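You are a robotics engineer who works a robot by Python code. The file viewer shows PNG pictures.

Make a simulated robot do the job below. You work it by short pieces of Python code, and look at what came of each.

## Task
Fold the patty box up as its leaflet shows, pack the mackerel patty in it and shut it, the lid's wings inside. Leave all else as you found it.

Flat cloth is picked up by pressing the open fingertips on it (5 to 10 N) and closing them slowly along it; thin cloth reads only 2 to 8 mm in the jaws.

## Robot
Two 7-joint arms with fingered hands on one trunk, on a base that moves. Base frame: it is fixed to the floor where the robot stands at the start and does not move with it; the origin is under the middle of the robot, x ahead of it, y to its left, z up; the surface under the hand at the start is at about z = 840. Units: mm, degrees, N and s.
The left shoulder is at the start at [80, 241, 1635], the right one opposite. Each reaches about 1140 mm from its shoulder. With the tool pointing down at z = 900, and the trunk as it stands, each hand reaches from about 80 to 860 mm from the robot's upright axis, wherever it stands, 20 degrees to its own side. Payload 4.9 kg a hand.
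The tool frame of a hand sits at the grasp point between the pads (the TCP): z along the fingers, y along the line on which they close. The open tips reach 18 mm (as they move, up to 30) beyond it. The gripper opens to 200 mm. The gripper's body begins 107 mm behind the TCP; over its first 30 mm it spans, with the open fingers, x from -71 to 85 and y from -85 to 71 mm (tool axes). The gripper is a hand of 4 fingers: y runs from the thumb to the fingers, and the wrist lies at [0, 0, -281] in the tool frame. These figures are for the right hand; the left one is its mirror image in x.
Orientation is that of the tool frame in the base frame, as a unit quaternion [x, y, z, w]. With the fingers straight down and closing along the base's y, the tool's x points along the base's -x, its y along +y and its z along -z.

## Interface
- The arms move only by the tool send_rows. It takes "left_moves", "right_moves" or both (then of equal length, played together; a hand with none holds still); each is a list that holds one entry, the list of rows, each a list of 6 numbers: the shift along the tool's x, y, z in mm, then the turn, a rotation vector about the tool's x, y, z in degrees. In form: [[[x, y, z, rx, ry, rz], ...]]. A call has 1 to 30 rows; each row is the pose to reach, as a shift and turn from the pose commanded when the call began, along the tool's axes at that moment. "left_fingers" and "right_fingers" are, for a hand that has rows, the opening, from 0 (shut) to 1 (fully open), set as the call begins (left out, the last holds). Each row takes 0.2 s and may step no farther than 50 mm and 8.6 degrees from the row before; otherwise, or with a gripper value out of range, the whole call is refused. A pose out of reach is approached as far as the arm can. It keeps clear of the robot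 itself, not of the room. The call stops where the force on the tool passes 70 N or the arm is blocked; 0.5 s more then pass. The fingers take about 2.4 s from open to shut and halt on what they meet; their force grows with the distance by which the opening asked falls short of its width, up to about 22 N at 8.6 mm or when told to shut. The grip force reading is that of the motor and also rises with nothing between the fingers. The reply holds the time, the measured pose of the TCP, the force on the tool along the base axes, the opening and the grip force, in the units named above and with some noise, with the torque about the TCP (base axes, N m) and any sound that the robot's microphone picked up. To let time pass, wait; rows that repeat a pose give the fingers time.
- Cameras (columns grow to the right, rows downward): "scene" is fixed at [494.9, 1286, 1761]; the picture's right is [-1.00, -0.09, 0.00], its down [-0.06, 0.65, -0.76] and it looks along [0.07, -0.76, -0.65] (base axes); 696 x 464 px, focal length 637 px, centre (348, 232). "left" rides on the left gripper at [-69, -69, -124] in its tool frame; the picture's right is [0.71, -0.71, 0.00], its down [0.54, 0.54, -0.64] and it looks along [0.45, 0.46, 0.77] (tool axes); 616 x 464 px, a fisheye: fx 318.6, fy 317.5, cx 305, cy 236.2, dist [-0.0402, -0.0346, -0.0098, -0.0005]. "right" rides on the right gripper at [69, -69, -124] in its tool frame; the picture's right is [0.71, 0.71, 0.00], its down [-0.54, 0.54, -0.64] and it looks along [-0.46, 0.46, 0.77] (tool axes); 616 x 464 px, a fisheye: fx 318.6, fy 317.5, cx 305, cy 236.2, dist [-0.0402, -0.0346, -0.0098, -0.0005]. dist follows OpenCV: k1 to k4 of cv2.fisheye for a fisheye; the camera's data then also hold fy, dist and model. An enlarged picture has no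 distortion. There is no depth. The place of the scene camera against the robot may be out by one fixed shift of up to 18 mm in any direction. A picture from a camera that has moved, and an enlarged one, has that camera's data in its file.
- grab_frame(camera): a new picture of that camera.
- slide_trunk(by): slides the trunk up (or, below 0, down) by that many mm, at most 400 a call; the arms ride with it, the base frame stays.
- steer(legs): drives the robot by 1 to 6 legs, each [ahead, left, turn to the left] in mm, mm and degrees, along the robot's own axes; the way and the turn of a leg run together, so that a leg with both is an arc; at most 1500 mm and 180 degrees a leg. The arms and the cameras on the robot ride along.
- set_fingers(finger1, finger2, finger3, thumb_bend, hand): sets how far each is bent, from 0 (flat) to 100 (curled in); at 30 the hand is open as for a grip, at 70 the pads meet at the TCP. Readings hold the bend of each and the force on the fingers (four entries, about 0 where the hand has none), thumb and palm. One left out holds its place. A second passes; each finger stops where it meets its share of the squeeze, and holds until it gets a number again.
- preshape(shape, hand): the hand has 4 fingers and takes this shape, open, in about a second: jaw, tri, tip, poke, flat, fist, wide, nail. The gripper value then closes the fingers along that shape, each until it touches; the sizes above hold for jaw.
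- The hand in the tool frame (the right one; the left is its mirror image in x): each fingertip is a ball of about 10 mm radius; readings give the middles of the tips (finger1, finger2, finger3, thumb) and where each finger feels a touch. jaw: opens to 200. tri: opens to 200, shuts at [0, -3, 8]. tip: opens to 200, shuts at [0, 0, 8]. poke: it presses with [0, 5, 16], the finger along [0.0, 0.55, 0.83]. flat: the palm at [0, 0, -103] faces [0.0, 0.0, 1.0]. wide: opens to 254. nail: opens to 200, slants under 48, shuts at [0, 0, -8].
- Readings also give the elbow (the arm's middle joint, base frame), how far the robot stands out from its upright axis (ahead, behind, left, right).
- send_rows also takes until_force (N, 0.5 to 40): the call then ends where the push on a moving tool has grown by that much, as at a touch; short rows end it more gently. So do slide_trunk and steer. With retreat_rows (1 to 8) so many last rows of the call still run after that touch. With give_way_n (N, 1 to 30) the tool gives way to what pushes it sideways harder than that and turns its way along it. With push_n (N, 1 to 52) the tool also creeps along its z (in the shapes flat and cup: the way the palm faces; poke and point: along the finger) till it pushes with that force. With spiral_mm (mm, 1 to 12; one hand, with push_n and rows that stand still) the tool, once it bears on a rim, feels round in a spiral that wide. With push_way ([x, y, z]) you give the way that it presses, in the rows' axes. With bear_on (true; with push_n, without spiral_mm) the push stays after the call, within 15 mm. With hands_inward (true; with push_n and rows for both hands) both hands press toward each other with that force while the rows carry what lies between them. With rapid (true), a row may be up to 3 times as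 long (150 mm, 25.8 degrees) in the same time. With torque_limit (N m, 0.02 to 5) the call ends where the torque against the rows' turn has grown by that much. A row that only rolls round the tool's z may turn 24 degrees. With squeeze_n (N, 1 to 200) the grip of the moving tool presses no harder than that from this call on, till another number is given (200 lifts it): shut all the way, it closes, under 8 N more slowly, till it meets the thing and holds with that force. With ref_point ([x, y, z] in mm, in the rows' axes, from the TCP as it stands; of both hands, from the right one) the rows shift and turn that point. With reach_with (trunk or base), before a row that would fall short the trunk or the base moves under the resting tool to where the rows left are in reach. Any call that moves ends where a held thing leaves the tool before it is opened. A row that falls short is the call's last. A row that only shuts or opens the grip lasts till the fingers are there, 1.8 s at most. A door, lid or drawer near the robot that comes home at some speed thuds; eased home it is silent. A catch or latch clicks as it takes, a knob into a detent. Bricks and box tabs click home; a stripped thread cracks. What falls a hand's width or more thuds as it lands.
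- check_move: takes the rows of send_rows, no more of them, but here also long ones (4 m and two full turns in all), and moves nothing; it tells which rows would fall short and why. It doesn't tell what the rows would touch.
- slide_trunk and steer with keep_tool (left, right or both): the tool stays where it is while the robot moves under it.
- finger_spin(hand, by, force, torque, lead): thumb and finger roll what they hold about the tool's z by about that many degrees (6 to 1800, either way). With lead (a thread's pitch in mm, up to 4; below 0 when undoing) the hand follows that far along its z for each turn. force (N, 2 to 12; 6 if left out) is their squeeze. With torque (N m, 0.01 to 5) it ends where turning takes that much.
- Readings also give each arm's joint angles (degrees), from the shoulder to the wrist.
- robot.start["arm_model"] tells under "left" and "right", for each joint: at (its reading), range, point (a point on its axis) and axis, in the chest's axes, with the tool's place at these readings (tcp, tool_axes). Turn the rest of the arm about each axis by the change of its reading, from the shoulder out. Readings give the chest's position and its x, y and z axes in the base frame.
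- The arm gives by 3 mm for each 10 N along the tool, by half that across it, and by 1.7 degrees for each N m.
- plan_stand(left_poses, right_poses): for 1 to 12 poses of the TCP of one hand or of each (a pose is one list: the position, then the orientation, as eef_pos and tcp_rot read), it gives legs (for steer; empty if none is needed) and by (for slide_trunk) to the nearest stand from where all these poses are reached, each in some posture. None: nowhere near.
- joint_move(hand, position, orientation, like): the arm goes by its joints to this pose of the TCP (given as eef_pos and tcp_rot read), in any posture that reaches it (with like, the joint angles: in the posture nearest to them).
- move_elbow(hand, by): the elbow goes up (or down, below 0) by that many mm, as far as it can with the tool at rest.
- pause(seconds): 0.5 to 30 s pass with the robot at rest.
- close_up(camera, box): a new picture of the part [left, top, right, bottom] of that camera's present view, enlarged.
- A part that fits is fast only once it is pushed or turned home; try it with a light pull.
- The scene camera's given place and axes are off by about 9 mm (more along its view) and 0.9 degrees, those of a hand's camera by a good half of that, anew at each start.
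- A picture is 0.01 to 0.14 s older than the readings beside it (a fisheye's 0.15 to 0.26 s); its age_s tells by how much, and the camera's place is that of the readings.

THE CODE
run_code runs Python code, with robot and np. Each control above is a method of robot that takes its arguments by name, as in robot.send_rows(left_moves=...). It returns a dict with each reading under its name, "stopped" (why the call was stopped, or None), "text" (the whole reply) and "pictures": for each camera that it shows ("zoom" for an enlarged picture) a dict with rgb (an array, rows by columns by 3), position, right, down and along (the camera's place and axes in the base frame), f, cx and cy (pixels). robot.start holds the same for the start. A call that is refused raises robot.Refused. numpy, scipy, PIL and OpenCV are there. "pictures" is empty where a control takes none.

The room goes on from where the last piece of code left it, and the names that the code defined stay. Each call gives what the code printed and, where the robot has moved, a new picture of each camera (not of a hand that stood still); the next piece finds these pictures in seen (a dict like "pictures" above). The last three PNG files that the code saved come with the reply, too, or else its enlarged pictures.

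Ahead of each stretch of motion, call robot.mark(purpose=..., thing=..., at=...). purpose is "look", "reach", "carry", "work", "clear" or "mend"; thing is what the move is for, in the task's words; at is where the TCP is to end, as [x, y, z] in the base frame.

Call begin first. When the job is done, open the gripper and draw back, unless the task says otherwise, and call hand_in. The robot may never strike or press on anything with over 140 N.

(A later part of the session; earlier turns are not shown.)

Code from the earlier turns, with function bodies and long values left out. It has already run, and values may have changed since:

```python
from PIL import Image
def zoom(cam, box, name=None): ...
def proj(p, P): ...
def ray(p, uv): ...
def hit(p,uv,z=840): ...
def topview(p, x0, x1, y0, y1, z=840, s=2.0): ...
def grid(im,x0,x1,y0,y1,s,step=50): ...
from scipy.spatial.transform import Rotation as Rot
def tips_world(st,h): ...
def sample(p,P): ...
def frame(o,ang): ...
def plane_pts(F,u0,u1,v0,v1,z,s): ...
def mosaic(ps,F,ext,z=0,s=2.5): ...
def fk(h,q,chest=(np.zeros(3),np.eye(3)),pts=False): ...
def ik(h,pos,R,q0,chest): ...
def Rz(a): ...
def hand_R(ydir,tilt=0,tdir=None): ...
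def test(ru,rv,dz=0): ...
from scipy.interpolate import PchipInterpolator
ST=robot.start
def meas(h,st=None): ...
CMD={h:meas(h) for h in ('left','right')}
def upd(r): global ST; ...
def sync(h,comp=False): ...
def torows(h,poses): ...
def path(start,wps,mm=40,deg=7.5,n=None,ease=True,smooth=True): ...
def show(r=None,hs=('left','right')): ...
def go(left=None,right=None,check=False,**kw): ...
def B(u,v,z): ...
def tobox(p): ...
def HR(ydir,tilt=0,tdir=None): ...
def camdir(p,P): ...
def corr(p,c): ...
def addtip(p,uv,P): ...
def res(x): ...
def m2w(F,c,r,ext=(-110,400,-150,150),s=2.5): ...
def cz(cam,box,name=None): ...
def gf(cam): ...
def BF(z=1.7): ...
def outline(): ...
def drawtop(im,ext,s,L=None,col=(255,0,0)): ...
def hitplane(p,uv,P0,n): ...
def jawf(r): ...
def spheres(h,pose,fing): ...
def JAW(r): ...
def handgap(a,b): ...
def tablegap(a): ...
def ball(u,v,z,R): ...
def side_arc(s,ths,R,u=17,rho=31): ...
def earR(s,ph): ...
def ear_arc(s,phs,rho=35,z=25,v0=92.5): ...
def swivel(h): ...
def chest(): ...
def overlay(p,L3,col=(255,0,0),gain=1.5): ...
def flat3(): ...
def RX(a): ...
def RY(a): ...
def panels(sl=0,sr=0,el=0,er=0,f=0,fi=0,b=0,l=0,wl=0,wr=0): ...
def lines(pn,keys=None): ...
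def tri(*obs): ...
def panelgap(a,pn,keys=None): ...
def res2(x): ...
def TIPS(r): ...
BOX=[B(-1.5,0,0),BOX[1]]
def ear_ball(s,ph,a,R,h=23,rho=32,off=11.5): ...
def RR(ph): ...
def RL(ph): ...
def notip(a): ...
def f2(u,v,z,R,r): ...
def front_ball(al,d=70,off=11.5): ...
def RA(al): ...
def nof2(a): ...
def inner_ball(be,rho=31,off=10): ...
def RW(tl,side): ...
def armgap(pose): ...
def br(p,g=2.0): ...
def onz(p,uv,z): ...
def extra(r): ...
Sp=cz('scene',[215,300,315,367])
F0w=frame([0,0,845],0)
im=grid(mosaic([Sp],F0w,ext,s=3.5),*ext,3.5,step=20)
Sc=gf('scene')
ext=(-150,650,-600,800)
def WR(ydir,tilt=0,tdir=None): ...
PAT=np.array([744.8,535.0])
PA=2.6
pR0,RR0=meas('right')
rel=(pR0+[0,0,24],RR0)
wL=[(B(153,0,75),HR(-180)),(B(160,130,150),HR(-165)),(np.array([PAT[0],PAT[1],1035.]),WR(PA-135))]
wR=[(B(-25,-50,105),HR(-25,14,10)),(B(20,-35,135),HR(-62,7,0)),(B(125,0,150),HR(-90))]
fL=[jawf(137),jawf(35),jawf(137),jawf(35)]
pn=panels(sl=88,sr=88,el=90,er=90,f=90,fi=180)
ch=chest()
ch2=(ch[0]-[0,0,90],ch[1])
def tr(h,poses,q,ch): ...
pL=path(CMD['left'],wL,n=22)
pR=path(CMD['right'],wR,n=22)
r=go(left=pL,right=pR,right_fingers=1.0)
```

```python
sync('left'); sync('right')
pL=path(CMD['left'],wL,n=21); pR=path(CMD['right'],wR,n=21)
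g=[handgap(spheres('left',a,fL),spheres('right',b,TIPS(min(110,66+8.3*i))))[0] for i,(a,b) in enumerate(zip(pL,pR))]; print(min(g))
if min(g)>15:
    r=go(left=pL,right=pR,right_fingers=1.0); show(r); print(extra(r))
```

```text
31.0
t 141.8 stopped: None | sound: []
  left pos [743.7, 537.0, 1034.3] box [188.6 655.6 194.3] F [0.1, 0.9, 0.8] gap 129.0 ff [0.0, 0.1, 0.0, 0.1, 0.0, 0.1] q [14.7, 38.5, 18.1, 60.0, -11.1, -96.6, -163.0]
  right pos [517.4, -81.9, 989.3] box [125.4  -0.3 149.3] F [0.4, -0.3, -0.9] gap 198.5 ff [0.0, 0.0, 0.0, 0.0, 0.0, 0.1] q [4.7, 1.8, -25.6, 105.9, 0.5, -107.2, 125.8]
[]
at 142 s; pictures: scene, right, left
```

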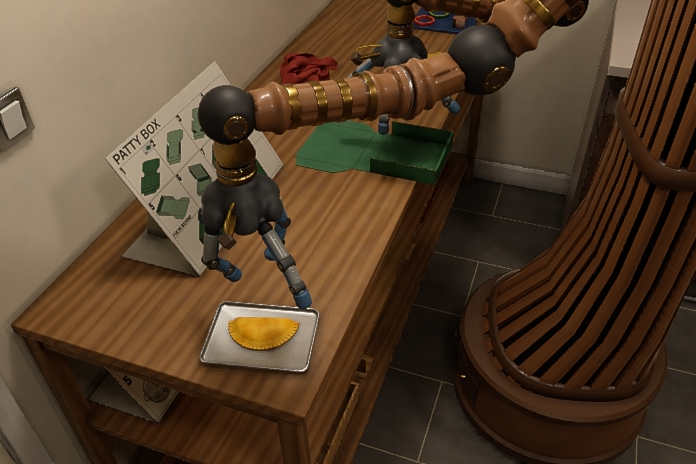

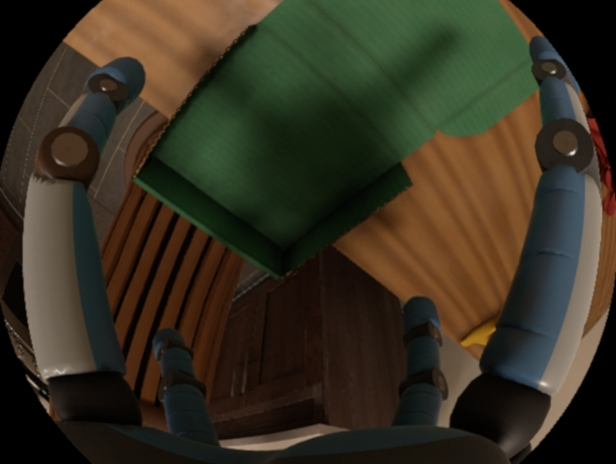

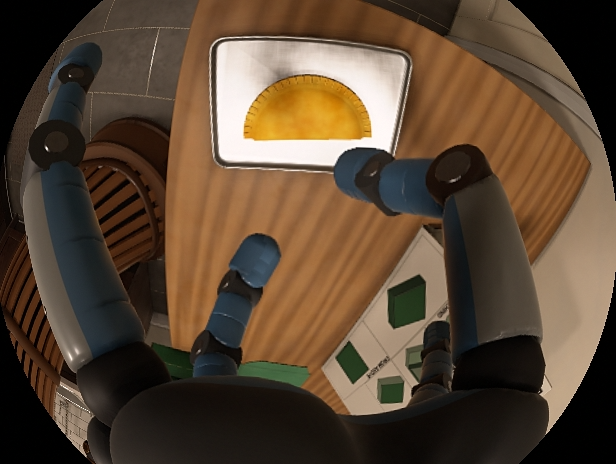

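```python
pn=panels(sl=88,sr=88,el=90,er=90,f=90,fi=180); K=['base','sideL','sideR','front','back','lid','wingL','wingR']
pR3=cz('right',[120,0,480,300]); Image.fromarray(overlay(pR3,lines(pn,K),gain=1.6)).save('z1.png')
pS3=cz('scene',[285,105,465,195]); Image.fromarray(overlay(pS3,lines(pn,K),gain=1.6)).save('z2.png')
pP=cz('left',[225,35,395,185]); Image.fromarray(br(pP,1.0)).save('z3.png')
```

```text
at 142 s; pictures: z1.png, z2.png, z3.png
```

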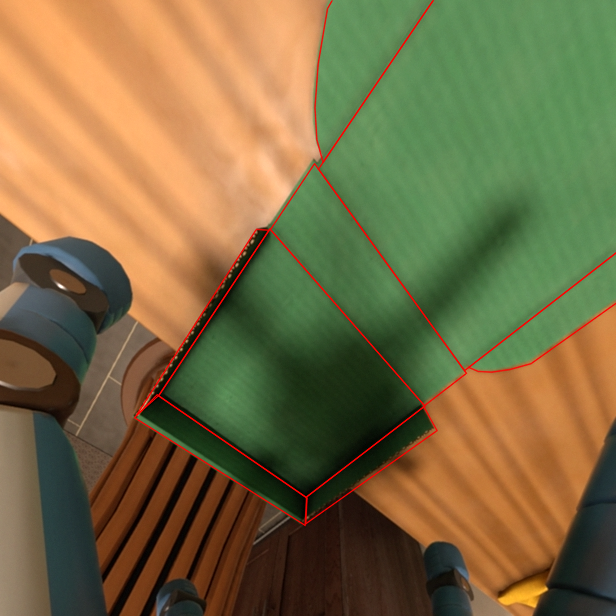

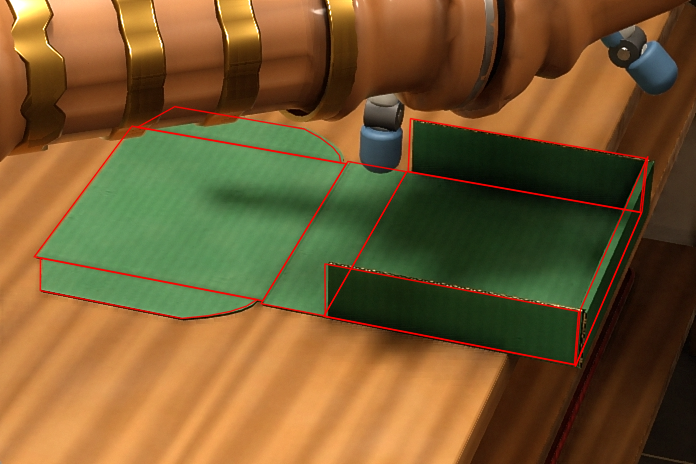

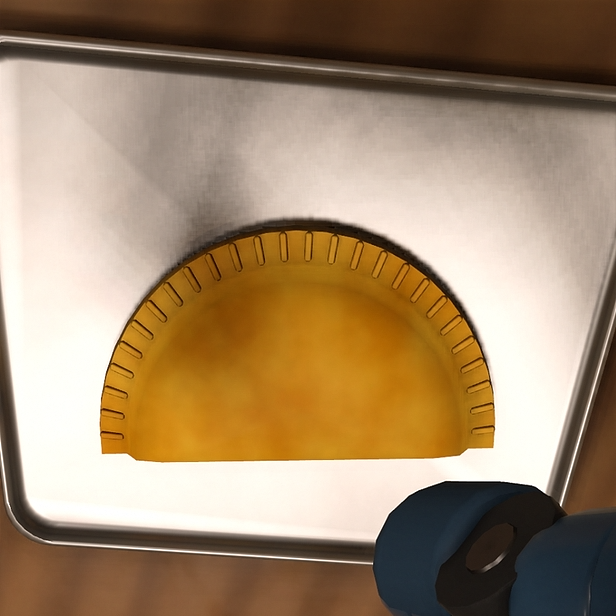

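```python
def triw(*obs):
    A=np.zeros((3,3)); b=np.zeros(3)
    for p,uv in obs:
        d=ray(p,uv); M=np.eye(3)-np.outer(d,d); A+=M; b+=M@p['position']
    X=np.linalg.solve(A,b); return X.round(1),[round(float(np.linalg.norm(np.cross(X-p['position'],ray(p,uv)))),1) for p,uv in obs]
for n,a,b in [('near end',(102,453),(584,151)),('far end',(494,447),(96,142)),('dome near',(135,461),(503,123)),('dome far',(460,455),(170,117)),('apex',(308,231),(320,341))]:
    print(n,triw((pP,a),(Sp,b)),hit(pP,a,848).round(1),hit(Sp,b,848).round(1))
print(hit(pP,(308,226),843).round(1),hit(Sp,(320,353),843).round(1))
print('tray rim',[hit(pP,uv,852).round(0) for uv in [(40,540),(400,562),(10,35),(600,88)]])
```

```text
near end (array([679. , 499.1, 843.7]), [0.1, 0.1]) [679.7 500.7 848. ] [678.2 502.9 848. ]
far end (array([816.1, 505. , 842.1]), [1.4, 1.4]) [816.1 507.5 848. ] [812.6 509.9 848. ]
dome near (array([696.1, 508.2, 866.6]), [2.8, 2.8]) [691.  498.2 848. ] [702.  494.5 848. ]
dome far (array([797.9, 505.6, 854.2]), [5.6, 5.6]) [804.7 504.2 848. ] [794.3 499.3 848. ]
apex (array([744.2, 568.5, 839.5]), [4.7, 4.7]) [748.3 571.8 848. ] [737.7 573.3 848. ]
[748.3 572.3 843. ] [738.2 573.3 843. ]
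tray rim [array([655., 469., 852.]), array([788., 464., 852.]), array([667., 616., 852.]), array([826., 610., 852.])]
at 142 s; pictures: none, as the robot has not moved
```

```python
robot.mark(purpose='reach',thing='mackerel patty (left hand) and patty box tray (right hand)',at=[747,497,945])
r=upd(robot.set_fingers(finger1=59,finger2=66,finger3=59,thumb_bend=36,hand='left')); print(r['left_bend'])
r=upd(robot.slide_trunk(by=-88)); show(r); print(r['left_bend'],r['left_fingertips'])
```

```text
[47.0, 66.0, 48.0, 37.0]
t 145.5 stopped: None | sound: []
  left pos [742.9, 536.4, 946.5] box [188.  654.8 106.5] F [-0.2, -0.3, -0.9] gap 89.8 ff [0.0, 0.1, 0.1, 0.0, 0.1, 0.0] q [13.9, 38.6, 19.6, 60.0, -12.0, -96.4, -163.5]
  right pos [515.8, -81.0, 901.5] box [123.6   0.2  61.5] F [0.5, 0.1, 0.2] gap 198.5 ff [0.1, 0.0, 0.0, 0.0, 0.0, 0.0] q [3.8, 1.6, -24.7, 105.7, 0.4, -106.9, 125.7]
[59.0, 66.0, 59.0, 37.0] [[-37.0, -0.6, 7.4], [0.1, 20.1, 7.1], [37.3, -0.3, 8.1], [-0.1, -98.2, 8.9]]
at 145 s; pictures: scene, right, left
```

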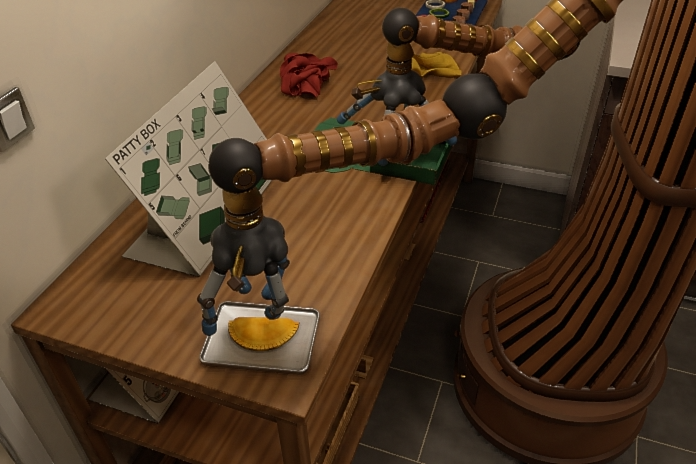

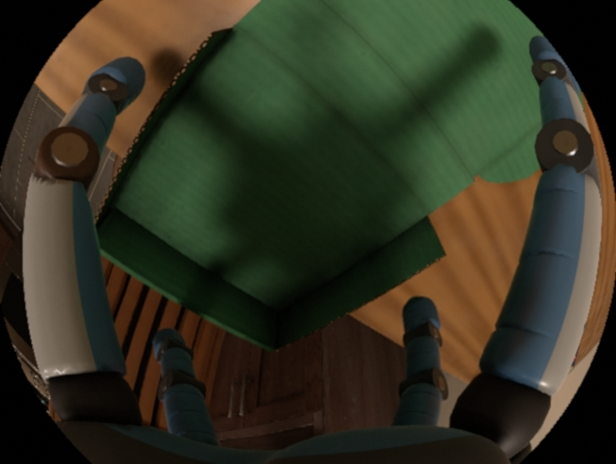

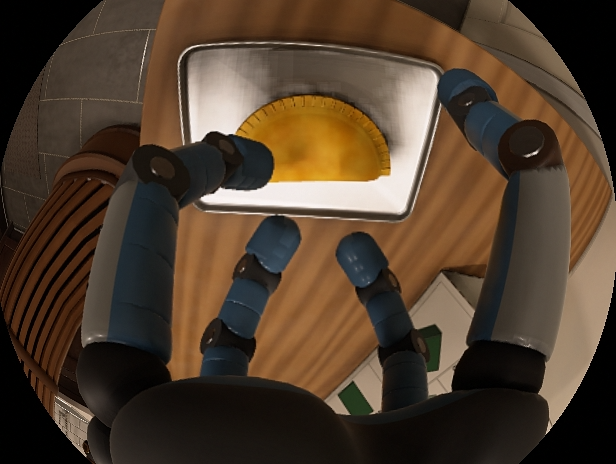

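```python
pP2=cz('left',[215,60,425,230])
ext=(660,840,450,620)
im=grid(mosaic([pP2],frame([0,0,847.5],0),ext,s=4),*ext,4,step=20)
im2=grid(mosaic([pP],frame([0,0,847.5],0),ext,s=4),*ext,4,step=20)
Image.fromarray(np.hstack([im,im2])).save('z1.png')
pR3=cz('right',[80,10,480,370]); Image.fromarray(overlay(pR3,lines(pn,K),gain=1.6)).save('z2.png')
```

```text
at 145 s; pictures: z1.png, z2.png
```

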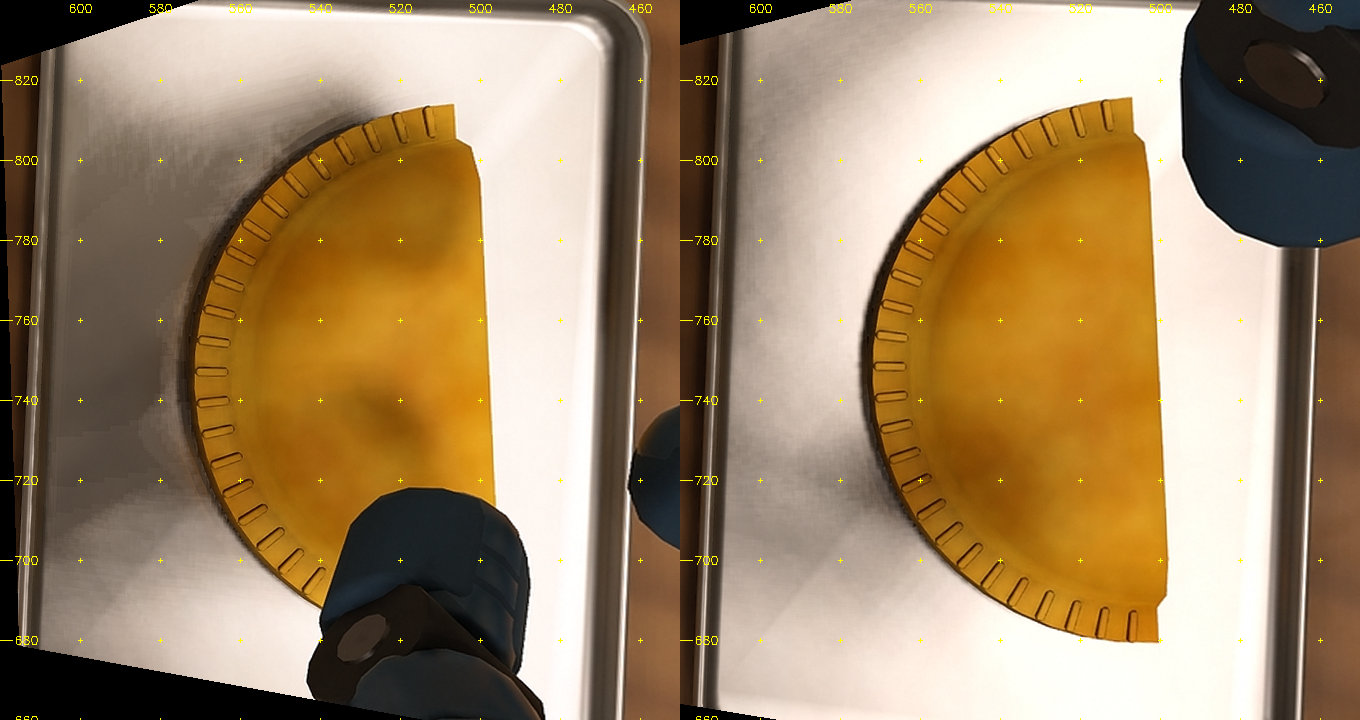

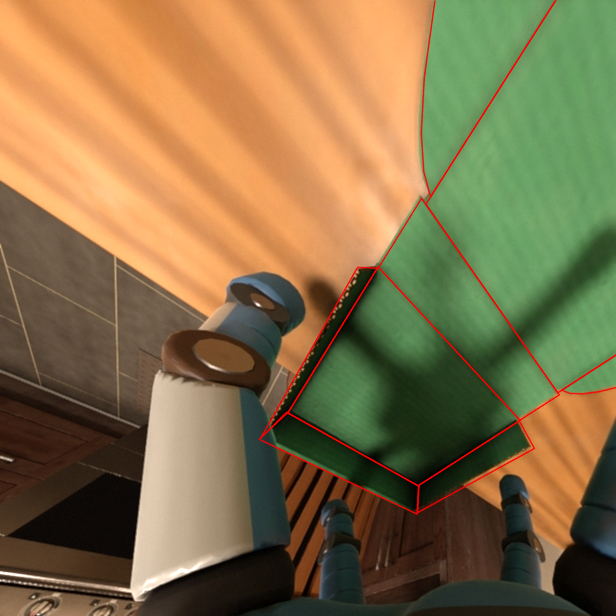

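```python
r=upd(robot.set_fingers(finger2=71,thumb_bend=38,hand='left')); print(r['left_bend'],r['left_fingertips'])
sync('left'); sync('right')
RP=WR(2.8-90,2); GP=np.array([747.8,493.6])
pL=path(CMD['left'],[(np.array([*GP,895.]),RP),(np.array([*GP,870.]),RP)],n=11)
pR=path(CMD['right'],[(B(124,0,58),HR(-90)),(B(124,0,38),HR(-90))],n=5)
r=go(left=pL,right=pR,check=True)
if 'every row is in reach' in r['text']:
    robot.mark(purpose='reach',thing='mackerel patty (left hand) and patty box tray (right hand)',at=[*GP,870])
    r=go(left=pL,right=pR); show(r); print(tips_world(ST,'left').round(1))
    Image.fromarray(br(cz('scene',[205,280,325,375]),1.1)).save('z1.png')
```

```text
[59.0, 71.0, 59.0, 39.0] [[-37.0, -0.6, 7.4], [0.0, 7.3, 6.4], [37.3, -0.3, 8.1], [0.6, -90.5, 9.3]]
every row is in reach
left fingertips at the last pose, as now bent (base frame): [[711.0, 491.0, 863.0], [749.0, 485.0, 864.0], [786.0, 495.0, 863.0], [743.0, 584.0, 859.0]]
right fingertips at the last pose, as now bent (base frame): [[657.0, -118.0, 892.0], [488.0, -188.0, 871.0], [381.0, -46.0, 887.0], [544.0, 24.0, 871.0]]
t 149.0 stopped: None | sound: []
  left pos [748.9, 492.2, 871.1] box [204.9 613.6  31.1] F [-0.7, 0.0, 0.2] gap 83.2 ff [0.0, 0.0, 0.0, 0.0, 0.0, 0.1] q [8.4, 39.2, 28.9, 50.5, -16.0, -87.1, -117.6]
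  right pos [516.7, -79.7, 877.8] box [124.2   1.6  37.8] F [-0.7, -0.7, 0.3] gap 198.5 ff [0.0, 0.0, 0.0, 0.0, 0.0, 0.0] q [3.8, 1.2, -24.5, 103.0, 0.3, -103.9, 125.5]
[[711.9 490.7 863.9]
 [749.2 484.7 865. ]
 [786.1 494.1 862.8]
 [744.9 582.2 858.4]]
at 149 s; pictures: scene, right, left, z1.png
```

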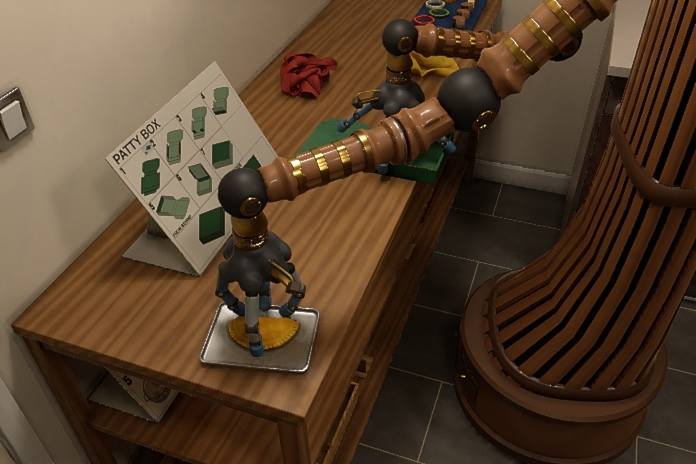

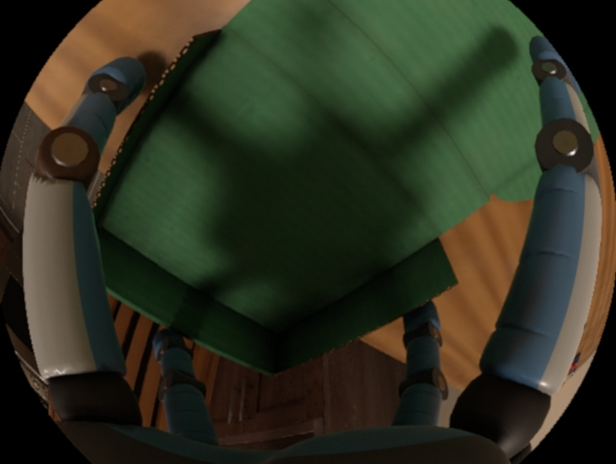

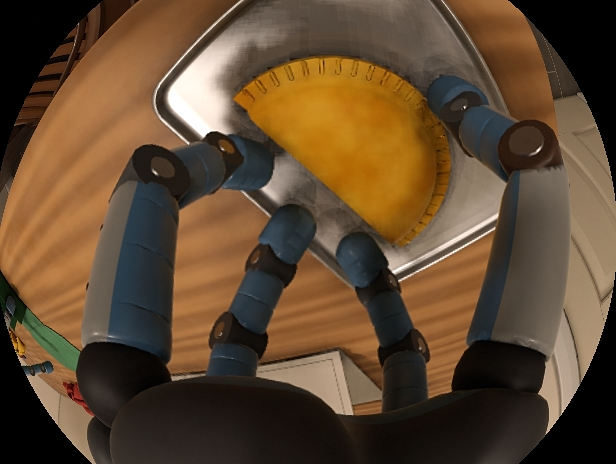

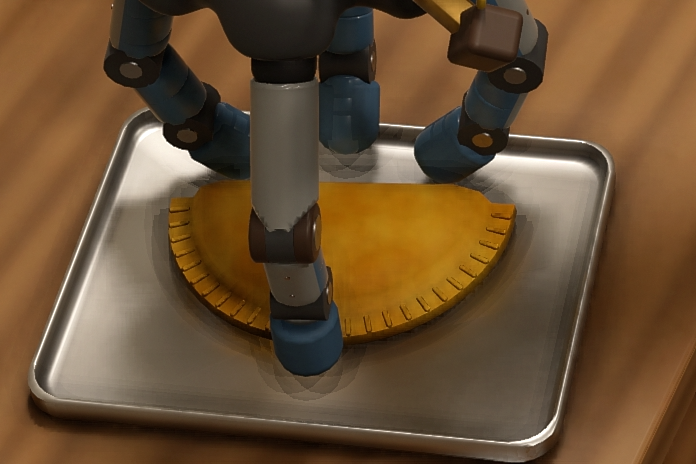

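```python
gp=(B(124,0,38),HR(-90))
robot.mark(purpose='reach',thing='patty box tray',at=gp[0].tolist())
sync('right')
r=go(right=[gp]*4,right_fingers=0.85,squeeze_n=7); show(r,('right',)); print(r['right_bend'],r['right_fingertips'],r.get('right_touch'),r['right_gripper_force'])
```

```text
t 150.3 stopped: None | sound: []
  right pos [515.1, -81.3, 878.8] box [123.   -0.3  38.8] F [-0.6, 1.1, 3.5] gap 179.9 ff [0.0, 5.2, 6.7, 0.0, 6.3, 0.1] q [4.0, 1.3, -24.3, 103.1, 1.0, -104.4, 125.4]
[17.0, 35.0, 11.0, 34.0] [[130.2, -0.3, -2.1], [0.8, 97.6, 9.5], [-135.1, 1.3, -3.8], [0.0, -99.0, 9.2]] [None, [1.1, 91.8, 9.3], [-128.0, 0.1, -1.6], [0.1, -92.2, 6.2]] 6.8
at 150 s; pictures: scene, right
```

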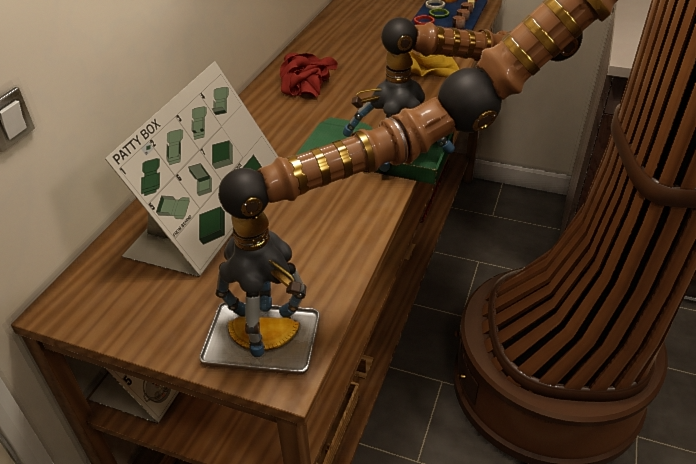

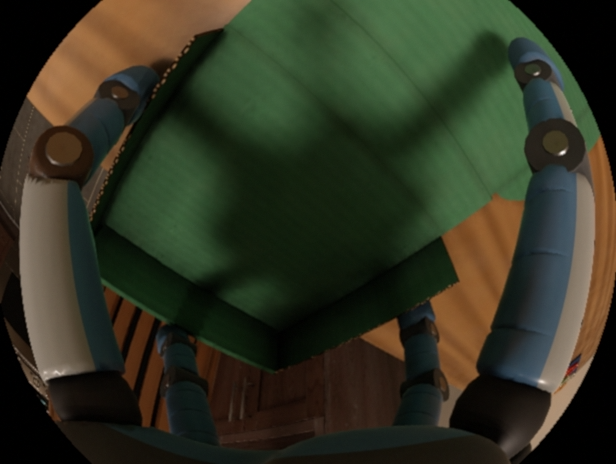

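```python
TF=[BOX[0].copy(),BOX[1]]   # table frame = the box's frame before the turn
def T(a,b,z): return TF[0]+Rz(TF[1])@np.array([a,b,z],float)
def TR(ydir,tilt=0,tdir=None): return Rz(TF[1])@hand_R(ydir,tilt,tdir)
def totab(p): return (np.array(p,float)-TF[0])@Rz(TF[1])
sync('right')
n=24; w=np.ones(n); w[[0,-1]]=0.45; w[[1,-2]]=0.8; angs=np.cumsum(w)/w.sum()*180
pv=PchipInterpolator([0,60,120,180],[[123,0],[128,-25],[168,-55],[216,-70]])(angs)
turn=[(T(p[0],p[1],39.3),TR(-90+a)) for p,a in zip(pv,angs)]
outl=np.concatenate([np.linspace(v[i],v[(i+1)%len(v)],8) for v in pn.values() for i in range(len(v))])[:,:2]-[123,0]
dm=[]
for p,a in zip(pv,angs):
    q=outl@Rz(a)[:2,:2].T+p; dm.append(np.hypot(np.maximum(382-q[:,0],0),np.maximum(125-q[:,1],0)).min())
print(np.round(dm),np.diff(angs).max())
r=go(right=turn,check=True)
if 'every row is in reach' in r['text'] and min(dm)>15:
    robot.mark(purpose='carry',thing='patty box: turn it so that its lid overhangs the table edge',at=turn[-1][0].tolist())
    r=go(right=turn); show(r,('right',)); print(extra(r),r['right_bend'],r['right_fingertips'],r.get('right_touch'))
```

```text
[ 29.  30.  40.  44.  44.  38.  32.  36.  48.  68.  91. 116. 131. 144. 159. 177. 183. 179. 172. 161. 146. 129. 117. 111.] 8.000000000000014
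right hand would fall short: row 24 (row 24: joint 3, 7 at its end (1 is at the shoulder); short by 2.0 mm and 45.0 degrees; another posture of the arm reaches the last pose; with reach_with the robot looks for a place from which the rows are in reach)
right fingertips at the last pose, as now bent (base frame): [[462.0, -141.0, 881.0], [612.0, -78.0, 872.0], [719.0, -206.0, 886.0], [564.0, -269.0, 871.0]]
at 150 s; pictures: scene
```

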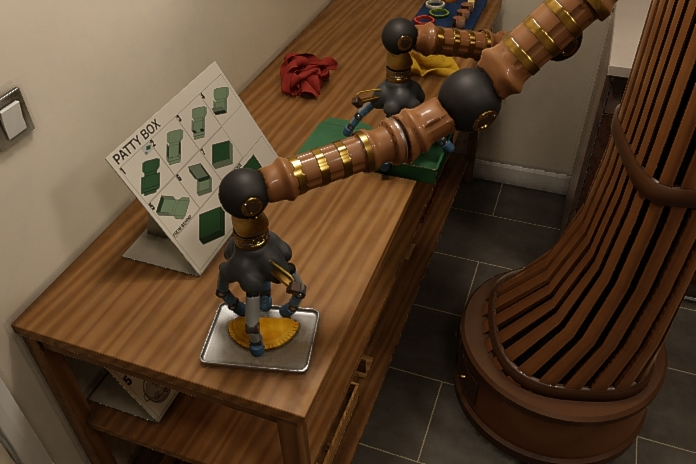

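```python
def torows(h,poses):
    p0,R0=CMD[h]; out=[]; prev=np.zeros(3)
    for p,R in poses:
        rv=np.degrees(Rot.from_matrix(R0.T@R).as_rotvec()); n=np.linalg.norm(rv)
        if n>1e-6:
            alt=rv*(1-360/n)
            if np.linalg.norm(alt-prev)<np.linalg.norm(rv-prev): rv=alt
        prev=rv; out.append([float(x) for x in np.r_[R0.T@(p-p0),rv]])
    return out
turn=[(T(p[0],p[1],39.3),TR(-90+a*179/180)) for p,a in zip(pv,angs)]
print(np.round(torows('right',turn)[-2:],1))
r=go(right=turn,check=True)
if 'every row is in reach' in r['text']:
    robot.mark(purpose='carry',thing='patty box: turn it so that its lid overhangs the table edge',at=turn[-1][0].tolist())
    r=go(right=turn); show(r,('right',)); print(extra(r),r['right_bend'],r['right_fingertips'],r.get('right_touch'))
```

```text
[[  90.    69.    -1.6   -1.1    0.  -175.5]
 [  93.1   69.5   -1.7   -1.1   -0.  -179.1]]
every row is in reach
right fingertips at the last pose, as now bent (base frame): [[463.0, -139.0, 881.0], [614.0, -79.0, 872.0], [719.0, -209.0, 886.0], [562.0, -269.0, 871.0]]
t 155.5 stopped: None | sound: []
  right pos [587.8, -173.9, 880.0] box [216.7 -71.6  40. ] F [-1.1, -0.5, 2.4] gap 186.4 ff [0.0, 5.7, 5.8, 0.0, 5.6, 0.0] q [11.2, 6.9, -20.9, 97.1, 2.1, -102.2, -64.3]
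[] [26.0, 35.0, 13.0, 32.0] [[115.8, -0.5, 5.8], [0.8, 97.6, 9.5], [-131.7, -1.3, -2.6], [0.0, -99.0, 9.2]] [None, [1.4, 90.4, 8.9], [-124.3, -1.4, -0.4], [-0.4, -92.5, 9.3]]
at 156 s; pictures: scene, right
```

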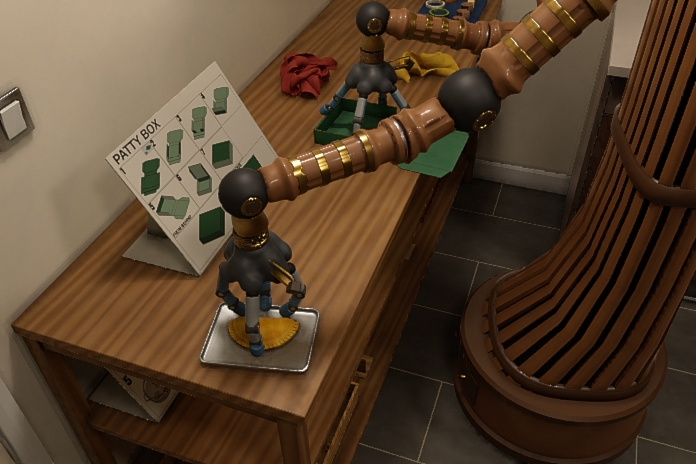

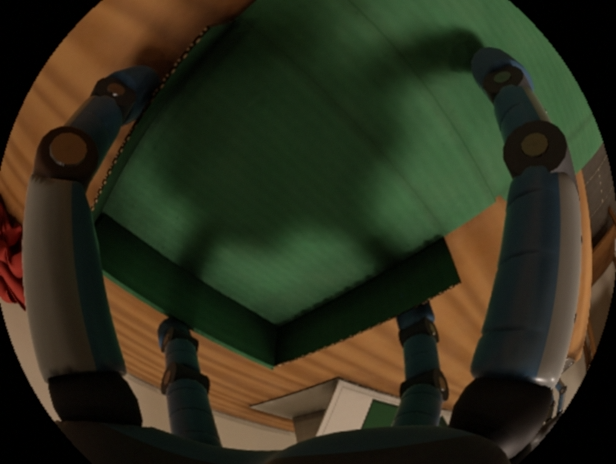

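```python
sync('left'); GP=np.array([747.8,494.8])
robot.mark(purpose='reach',thing='mackerel patty',at=[*GP,863])
r=go(left=[(np.array([*GP,z]),RP) for z in (868,866,864.5,863,861.5,860,858.5)],until_force=2.5,squeeze_n=10); show(r,('left',)); print(r.get('left_touch'),tips_world(ST,'left').round(1))
r=upd(robot.set_fingers(thumb_bend=52,hand='left')); show(r,('left',)); print(r['left_bend'],r.get('left_touch'),r['left_fingertips'],r['left_gripper_force'])
Image.fromarray(br(cz('scene',[205,280,325,375]),1.1)).save('z1.png')
```

```text
t 157.1 stopped: stopped in row 6 (left hand): the force on the tool changed by as much as was asked; the commanded pose now lies on the row's line, as far along as the tool got | sound: []
  left pos [748.0, 494.2, 865.1] box [203.5 615.3  25.1] F [0.0, -0.2, 0.4] gap 88.3 ff [0.0, 0.0, 0.0, 0.0, 0.1, 0.0] q [8.8, 39.2, 28.7, 49.4, -16.0, -85.9, -117.6]
None [[711.  492.8 857.8]
 [748.3 486.7 859. ]
 [785.2 496.  856.9]
 [743.4 591.3 854.7]]
t 158.2 stopped: None | sound: []
  left pos [748.9, 495.3, 864.9] box [204.1 616.6  24.9] F [0.6, 0.8, 2.1] gap 73.6 ff [4.1, 0.1, 4.6, 0.0, 10.4, 0.1] q [8.7, 39.1, 28.6, 49.6, -16.2, -85.9, -117.4]
[59.0, 71.0, 59.0, 45.0] [[-36.9, -5.0, 9.6], None, [39.1, -5.0, 7.6], [0.9, -74.2, 14.6]] [[-36.7, 1.7, 7.9], [0.0, 7.3, 6.4], [37.1, 3.0, 8.5], [-0.5, -78.5, 10.0]] 9.0
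at 158 s; pictures: scene, left, z1.png
```

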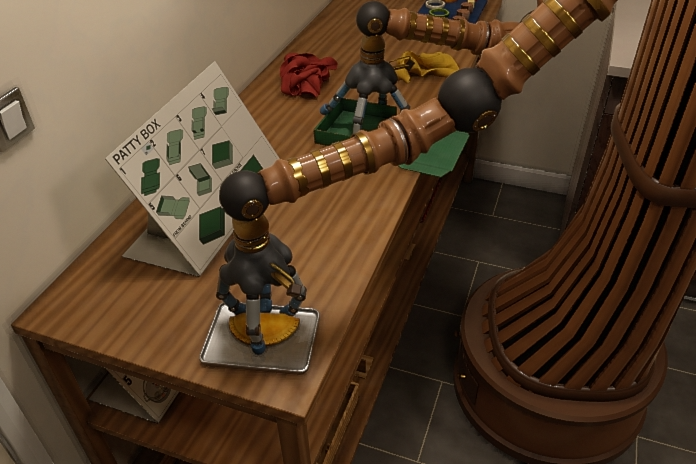

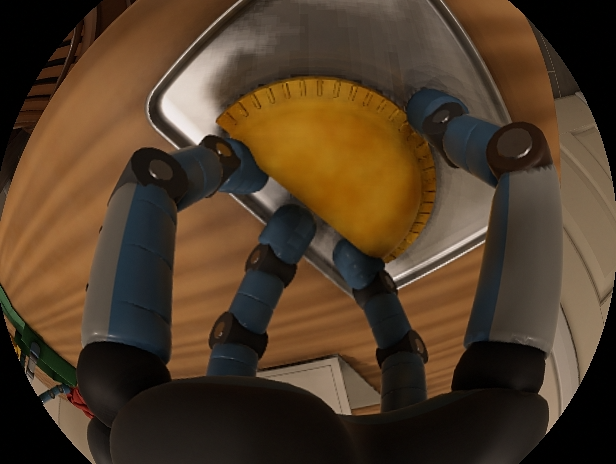

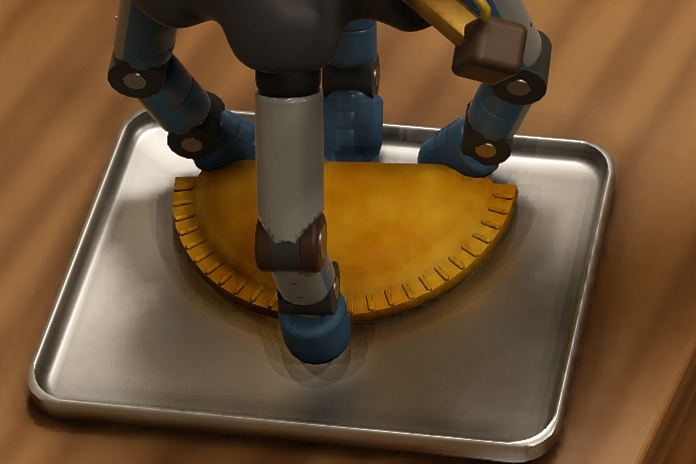

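```python
p0,Rq=CMD['left']
robot.mark(purpose='carry',thing='mackerel patty',at=(p0+[0,0,15]).tolist())
r=go(left=[(p0+[0,0,d],Rq) for d in (3,8,13,15,15,15)],right=[CMD['right']],right_fingers=1.0); show(r); print(extra(r),r['left_bend'],r.get('left_touch'),r['left_fingertips'],r.get('left_mean force'))
Image.fromarray(br(cz('scene',[205,280,325,375]),1.1)).save('z1.png')
```

```text
t 159.6 stopped: stopped in row 5 (left hand): the held thing left the tool; the commanded pose is now the measured one | sound: []
  left pos [747.8, 494.0, 878.0] box [203.4 615.   38. ] F [0.6, 0.2, -0.4] gap 56.4 ff [0.0, 0.0, 0.1, 0.0, 0.3, 0.0] q [8.5, 39.0, 28.6, 51.7, -15.7, -88.0, -117.8]
  right pos [588.9, -174.3, 880.8] box [217.9 -71.7  40.8] F [0.1, 0.1, -0.8] gap 198.0 ff [0.0, 0.0, 0.0, 0.0, 0.0, 0.0] q [11.1, 7.0, -20.9, 97.1, 2.0, -102.3, -64.2]
['stopped in row 5 (left hand): the held thing left the tool; the commanded pose is now the measured one'] [59.0, 71.0, 59.0, 49.0] None [[-37.2, -0.9, 8.0], [0.0, 7.3, 6.4], [36.3, -0.4, 8.1], [0.6, -60.9, 8.3]] None
at 160 s; pictures: scene, right, left, z1.png
```

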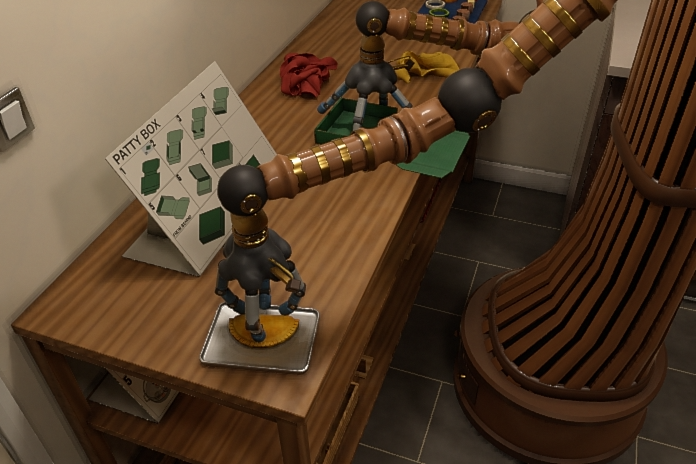

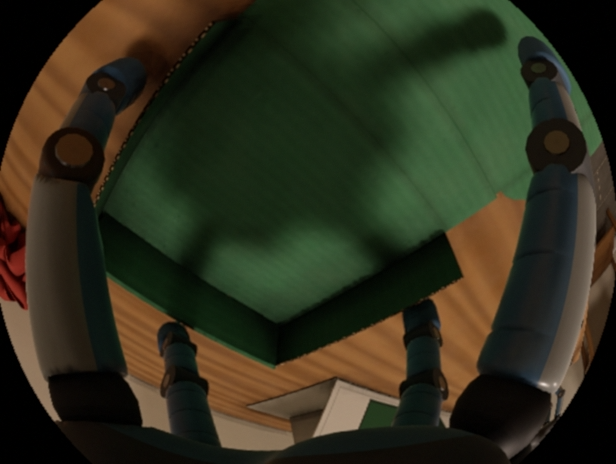

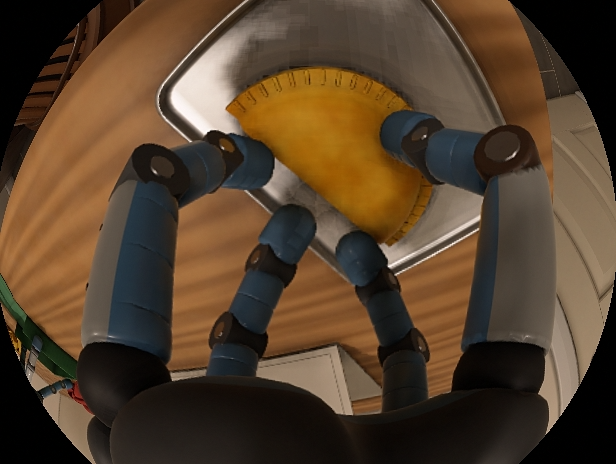

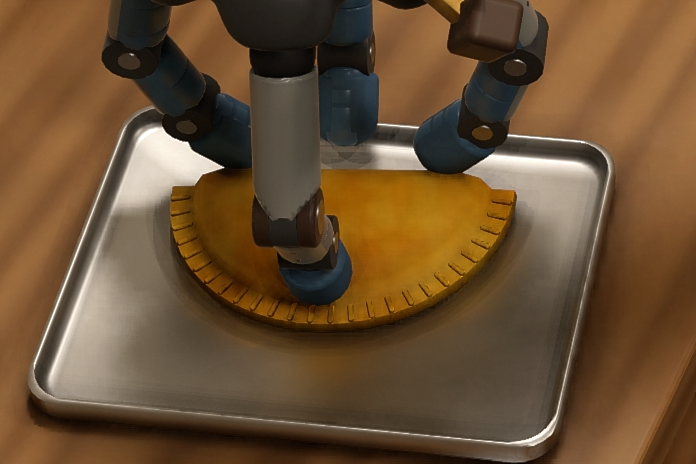

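```python
BOX=[T(338,-74.7,0),TF[1]+179]
sync('right'); sync('left')
def RWg(t): return TR(89,t,-1)
wR=[(T(215,-72,95),RWg(0)),(T(110,-70,150),RWg(22)),(T(-5,-69,95),RWg(52)),(T(-42,-68,25),RWg(66))]
pR=path(CMD['right'],wR,n=18)
pn=panels(sl=88,sr=88,el=90,er=90,f=90,fi=180)
print([panelgap(spheres('right',b,TIPS(110)),pn)[0] for b in pR],min(tablegap(spheres('right',b,TIPS(110)))[0] for b in pR))
later=[(T(-42,-68,-22),RWg(66)),(T(0,-69,-22),RWg(66)),(T(0,-69,22),RWg(66))]
r=go(right=pR+later,check=True)
```

```text
[5.2, 22.0, 39.2, 54.6, 69.0, 82.8, 98.0, 89.8, 77.8, 66.5, 57.7, 53.3, 54.5, 60.8, 65.3, 45.0, 22.7, 13.5] 36.2
every row is in reach
right fingertips at the last pose, as now bent (base frame): [[311.0, -97.0, 735.0], [415.0, -12.0, 859.0], [426.0, -130.0, 992.0], [356.0, -223.0, 859.0]]
at 160 s; pictures: scene
```

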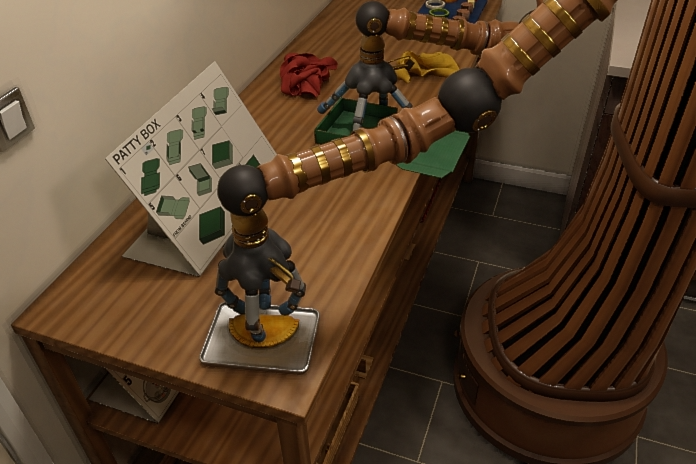

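```python
RP=WR(2.8-90,-2)
pL=path(CMD['left'],[(np.array([747.5,500,897.]),CMD['left'][1]),(np.array([744,573,900.]),RP)],n=7)
robot.mark(purpose='mend',thing='mackerel patty: grip it anew (right hand: on to the lid wings)',at=[744,573,900])
r=go(left=pL,right=pR); show(r); print(extra(r))
r=upd(robot.set_fingers(finger1=65,finger2=37,finger3=65,thumb_bend=68,hand='left')); print(r['left_bend'],r['left_fingertips'])
```

```text
t 163.7 stopped: None | sound: []
  left pos [743.8, 575.2, 899.8] box [ 172.3 -764.4   59.8] F [0.9, -0.1, -0.2] gap 50.2 ff [0.1, 0.1, 0.0, 0.0, 0.0, 0.1] q [15.3, 42.7, 25.8, 47.6, -18.8, -86.2, -121.2]
  right pos [336.6, -104.6, 866.8] box [381.9  -0.2  26.8] F [-0.7, 0.5, 0.2] gap 198.4 ff [0.0, 0.0, 0.0, 0.0, 0.0, 0.0] q [-27.1, -36.4, -23.3, 102.8, -88.1, -61.4, 11.6]
[]
[62.0, 68.0, 62.0, 59.0] [[-29.3, -0.1, 7.9], [-0.3, 15.5, 6.2], [29.0, 0.1, 7.8], [-0.1, -42.8, 12.0]]
at 165 s; pictures: scene, right, left
```

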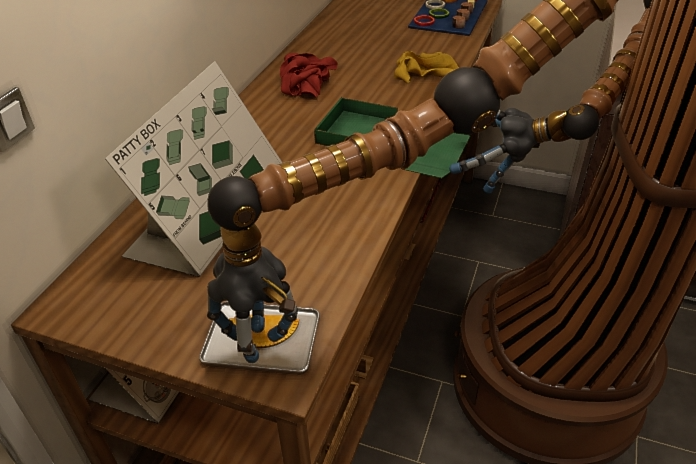

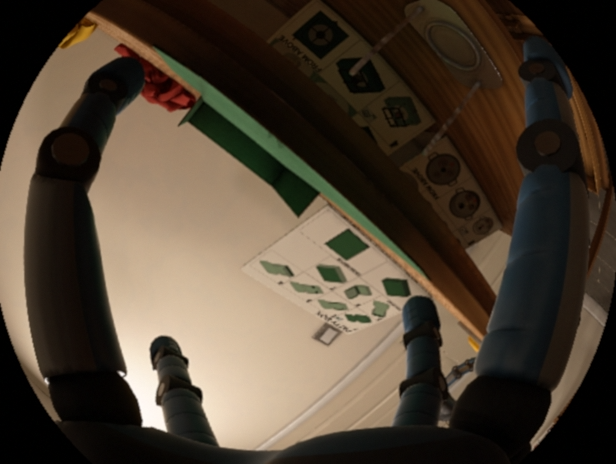

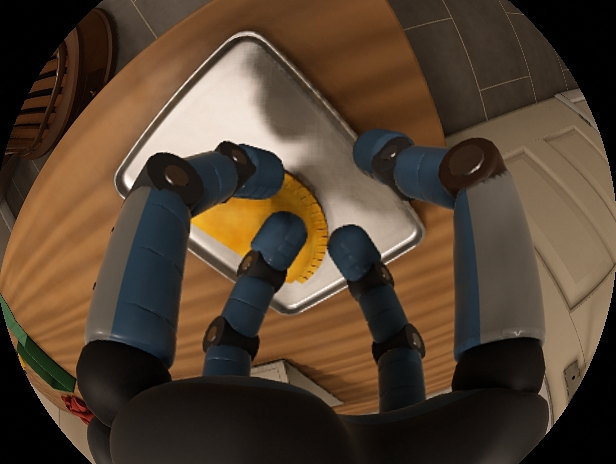

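```python
r=upd(robot.pause(seconds=2)); print(r['left_bend'],r['left_fingertips'])
pP3=cz('left',[150,130,350,320]); Sp3=cz('scene',[215,300,315,367])
ext=(660,840,450,620)
im=grid(mosaic([pP3],frame([0,0,847.7],0),ext,s=4),*ext,4,step=20)
im2=grid(mosaic([Sp3],frame([0,0,847.7],0),ext,s=4),*ext,4,step=20)
Image.fromarray(np.hstack([im,im2])).save('z1.png')
```

```text
[65.0, 56.0, 65.0, 68.0] [[-21.8, -0.5, 8.8], [-0.5, 42.9, 12.4], [23.3, -0.4, 9.3], [-0.2, -15.1, 7.6]]
at 167 s; pictures: scene, left, z1.png
```

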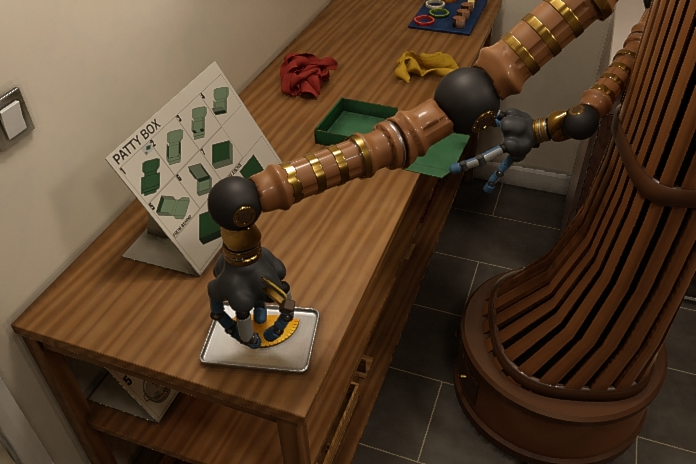

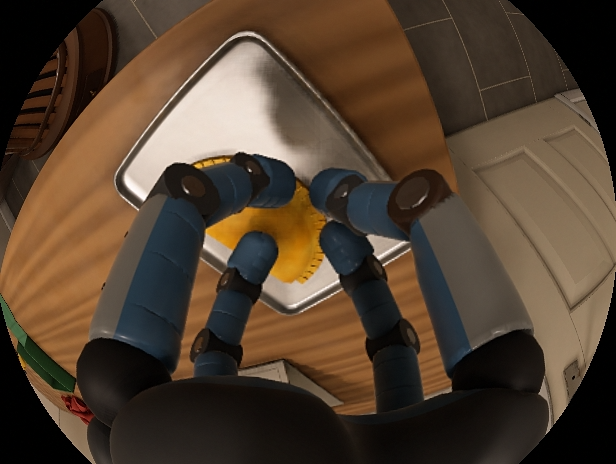

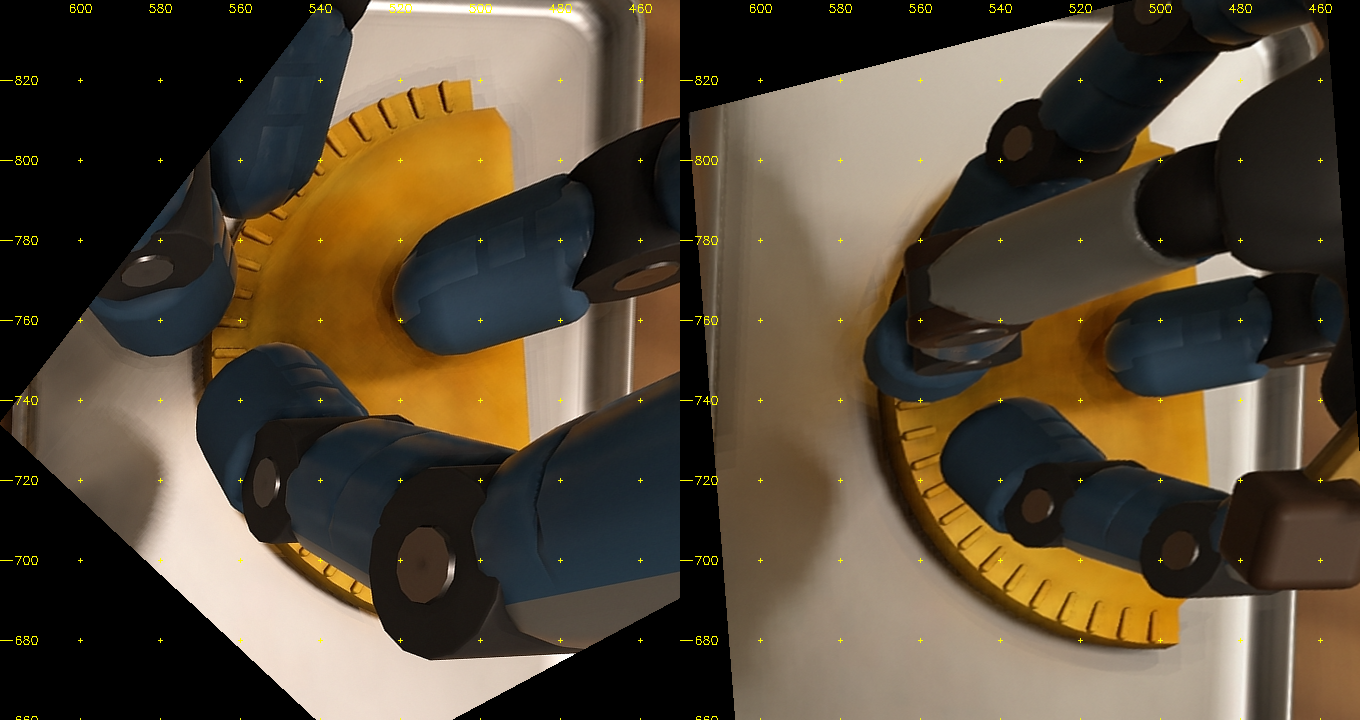

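```python
r=upd(robot.set_fingers(finger2=38,hand='left')); print(r['left_bend'],r['left_fingertips'])
if r['left_bend'][1]>40:
    r=upd(robot.pause(seconds=1.5)); print(r['left_bend'],r['left_fingertips'])
```

```text
[65.0, 49.0, 65.0, 68.0] [[-21.8, -0.5, 8.8], [0.5, 62.0, 12.2], [23.3, -0.4, 9.3], [-0.2, -15.1, 7.6]]
[65.0, 40.0, 65.0, 68.0] [[-21.8, -0.5, 8.8], [-0.2, 85.3, 9.0], [23.3, -0.4, 9.3], [-0.2, -15.1, 7.6]]
at 170 s; pictures: scene
```

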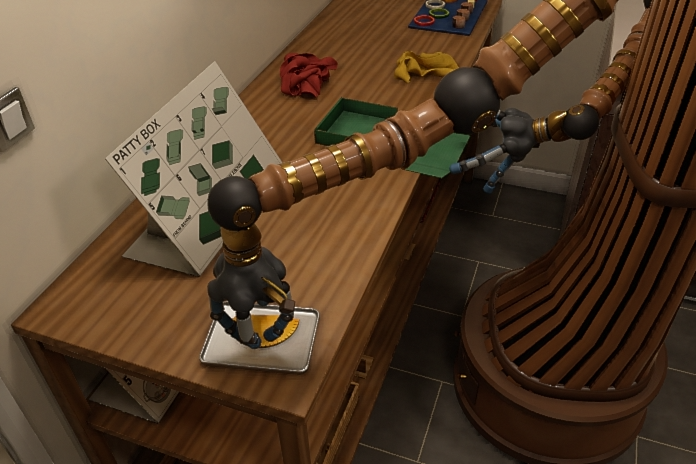

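```python
sync('left'); RP=WR(3.2-90,0.7); GP=np.array([743.8,572.5])
robot.mark(purpose='reach',thing='mackerel patty',at=[*GP,862])
r=go(left=[(np.array([*GP,z]),RP) for z in (895,884,873,866,863,861.5,861.5)],squeeze_n=8); show(r,('left',)); print(r['left_bend'],r.get('left_touch'),tips_world(ST,'left').round(1))
Image.fromarray(br(cz('scene',[205,280,325,375]),1.1)).save('z1.png')
```

```text
t 171.7 stopped: None | sound: []
  left pos [745.4, 571.8, 863.8] box [ 169.8 -761.6   23.8] F [-0.6, 1.0, 2.0] gap 12.4 ff [0.2, 0.0, 1.9, 0.1, 0.2, 0.0] q [17.9, 45.2, 26.0, 37.4, -17.8, -80.3, -120.4]
[65.0, 38.0, 65.0, 68.0] [None, None, [19.1, 0.1, 17.1], None] [[722.7 569.9 855.9]
 [750.5 481.7 856.5]
 [766.9 574.6 855.5]
 [744.4 586.8 856. ]]
at 172 s; pictures: scene, left, z1.png
```

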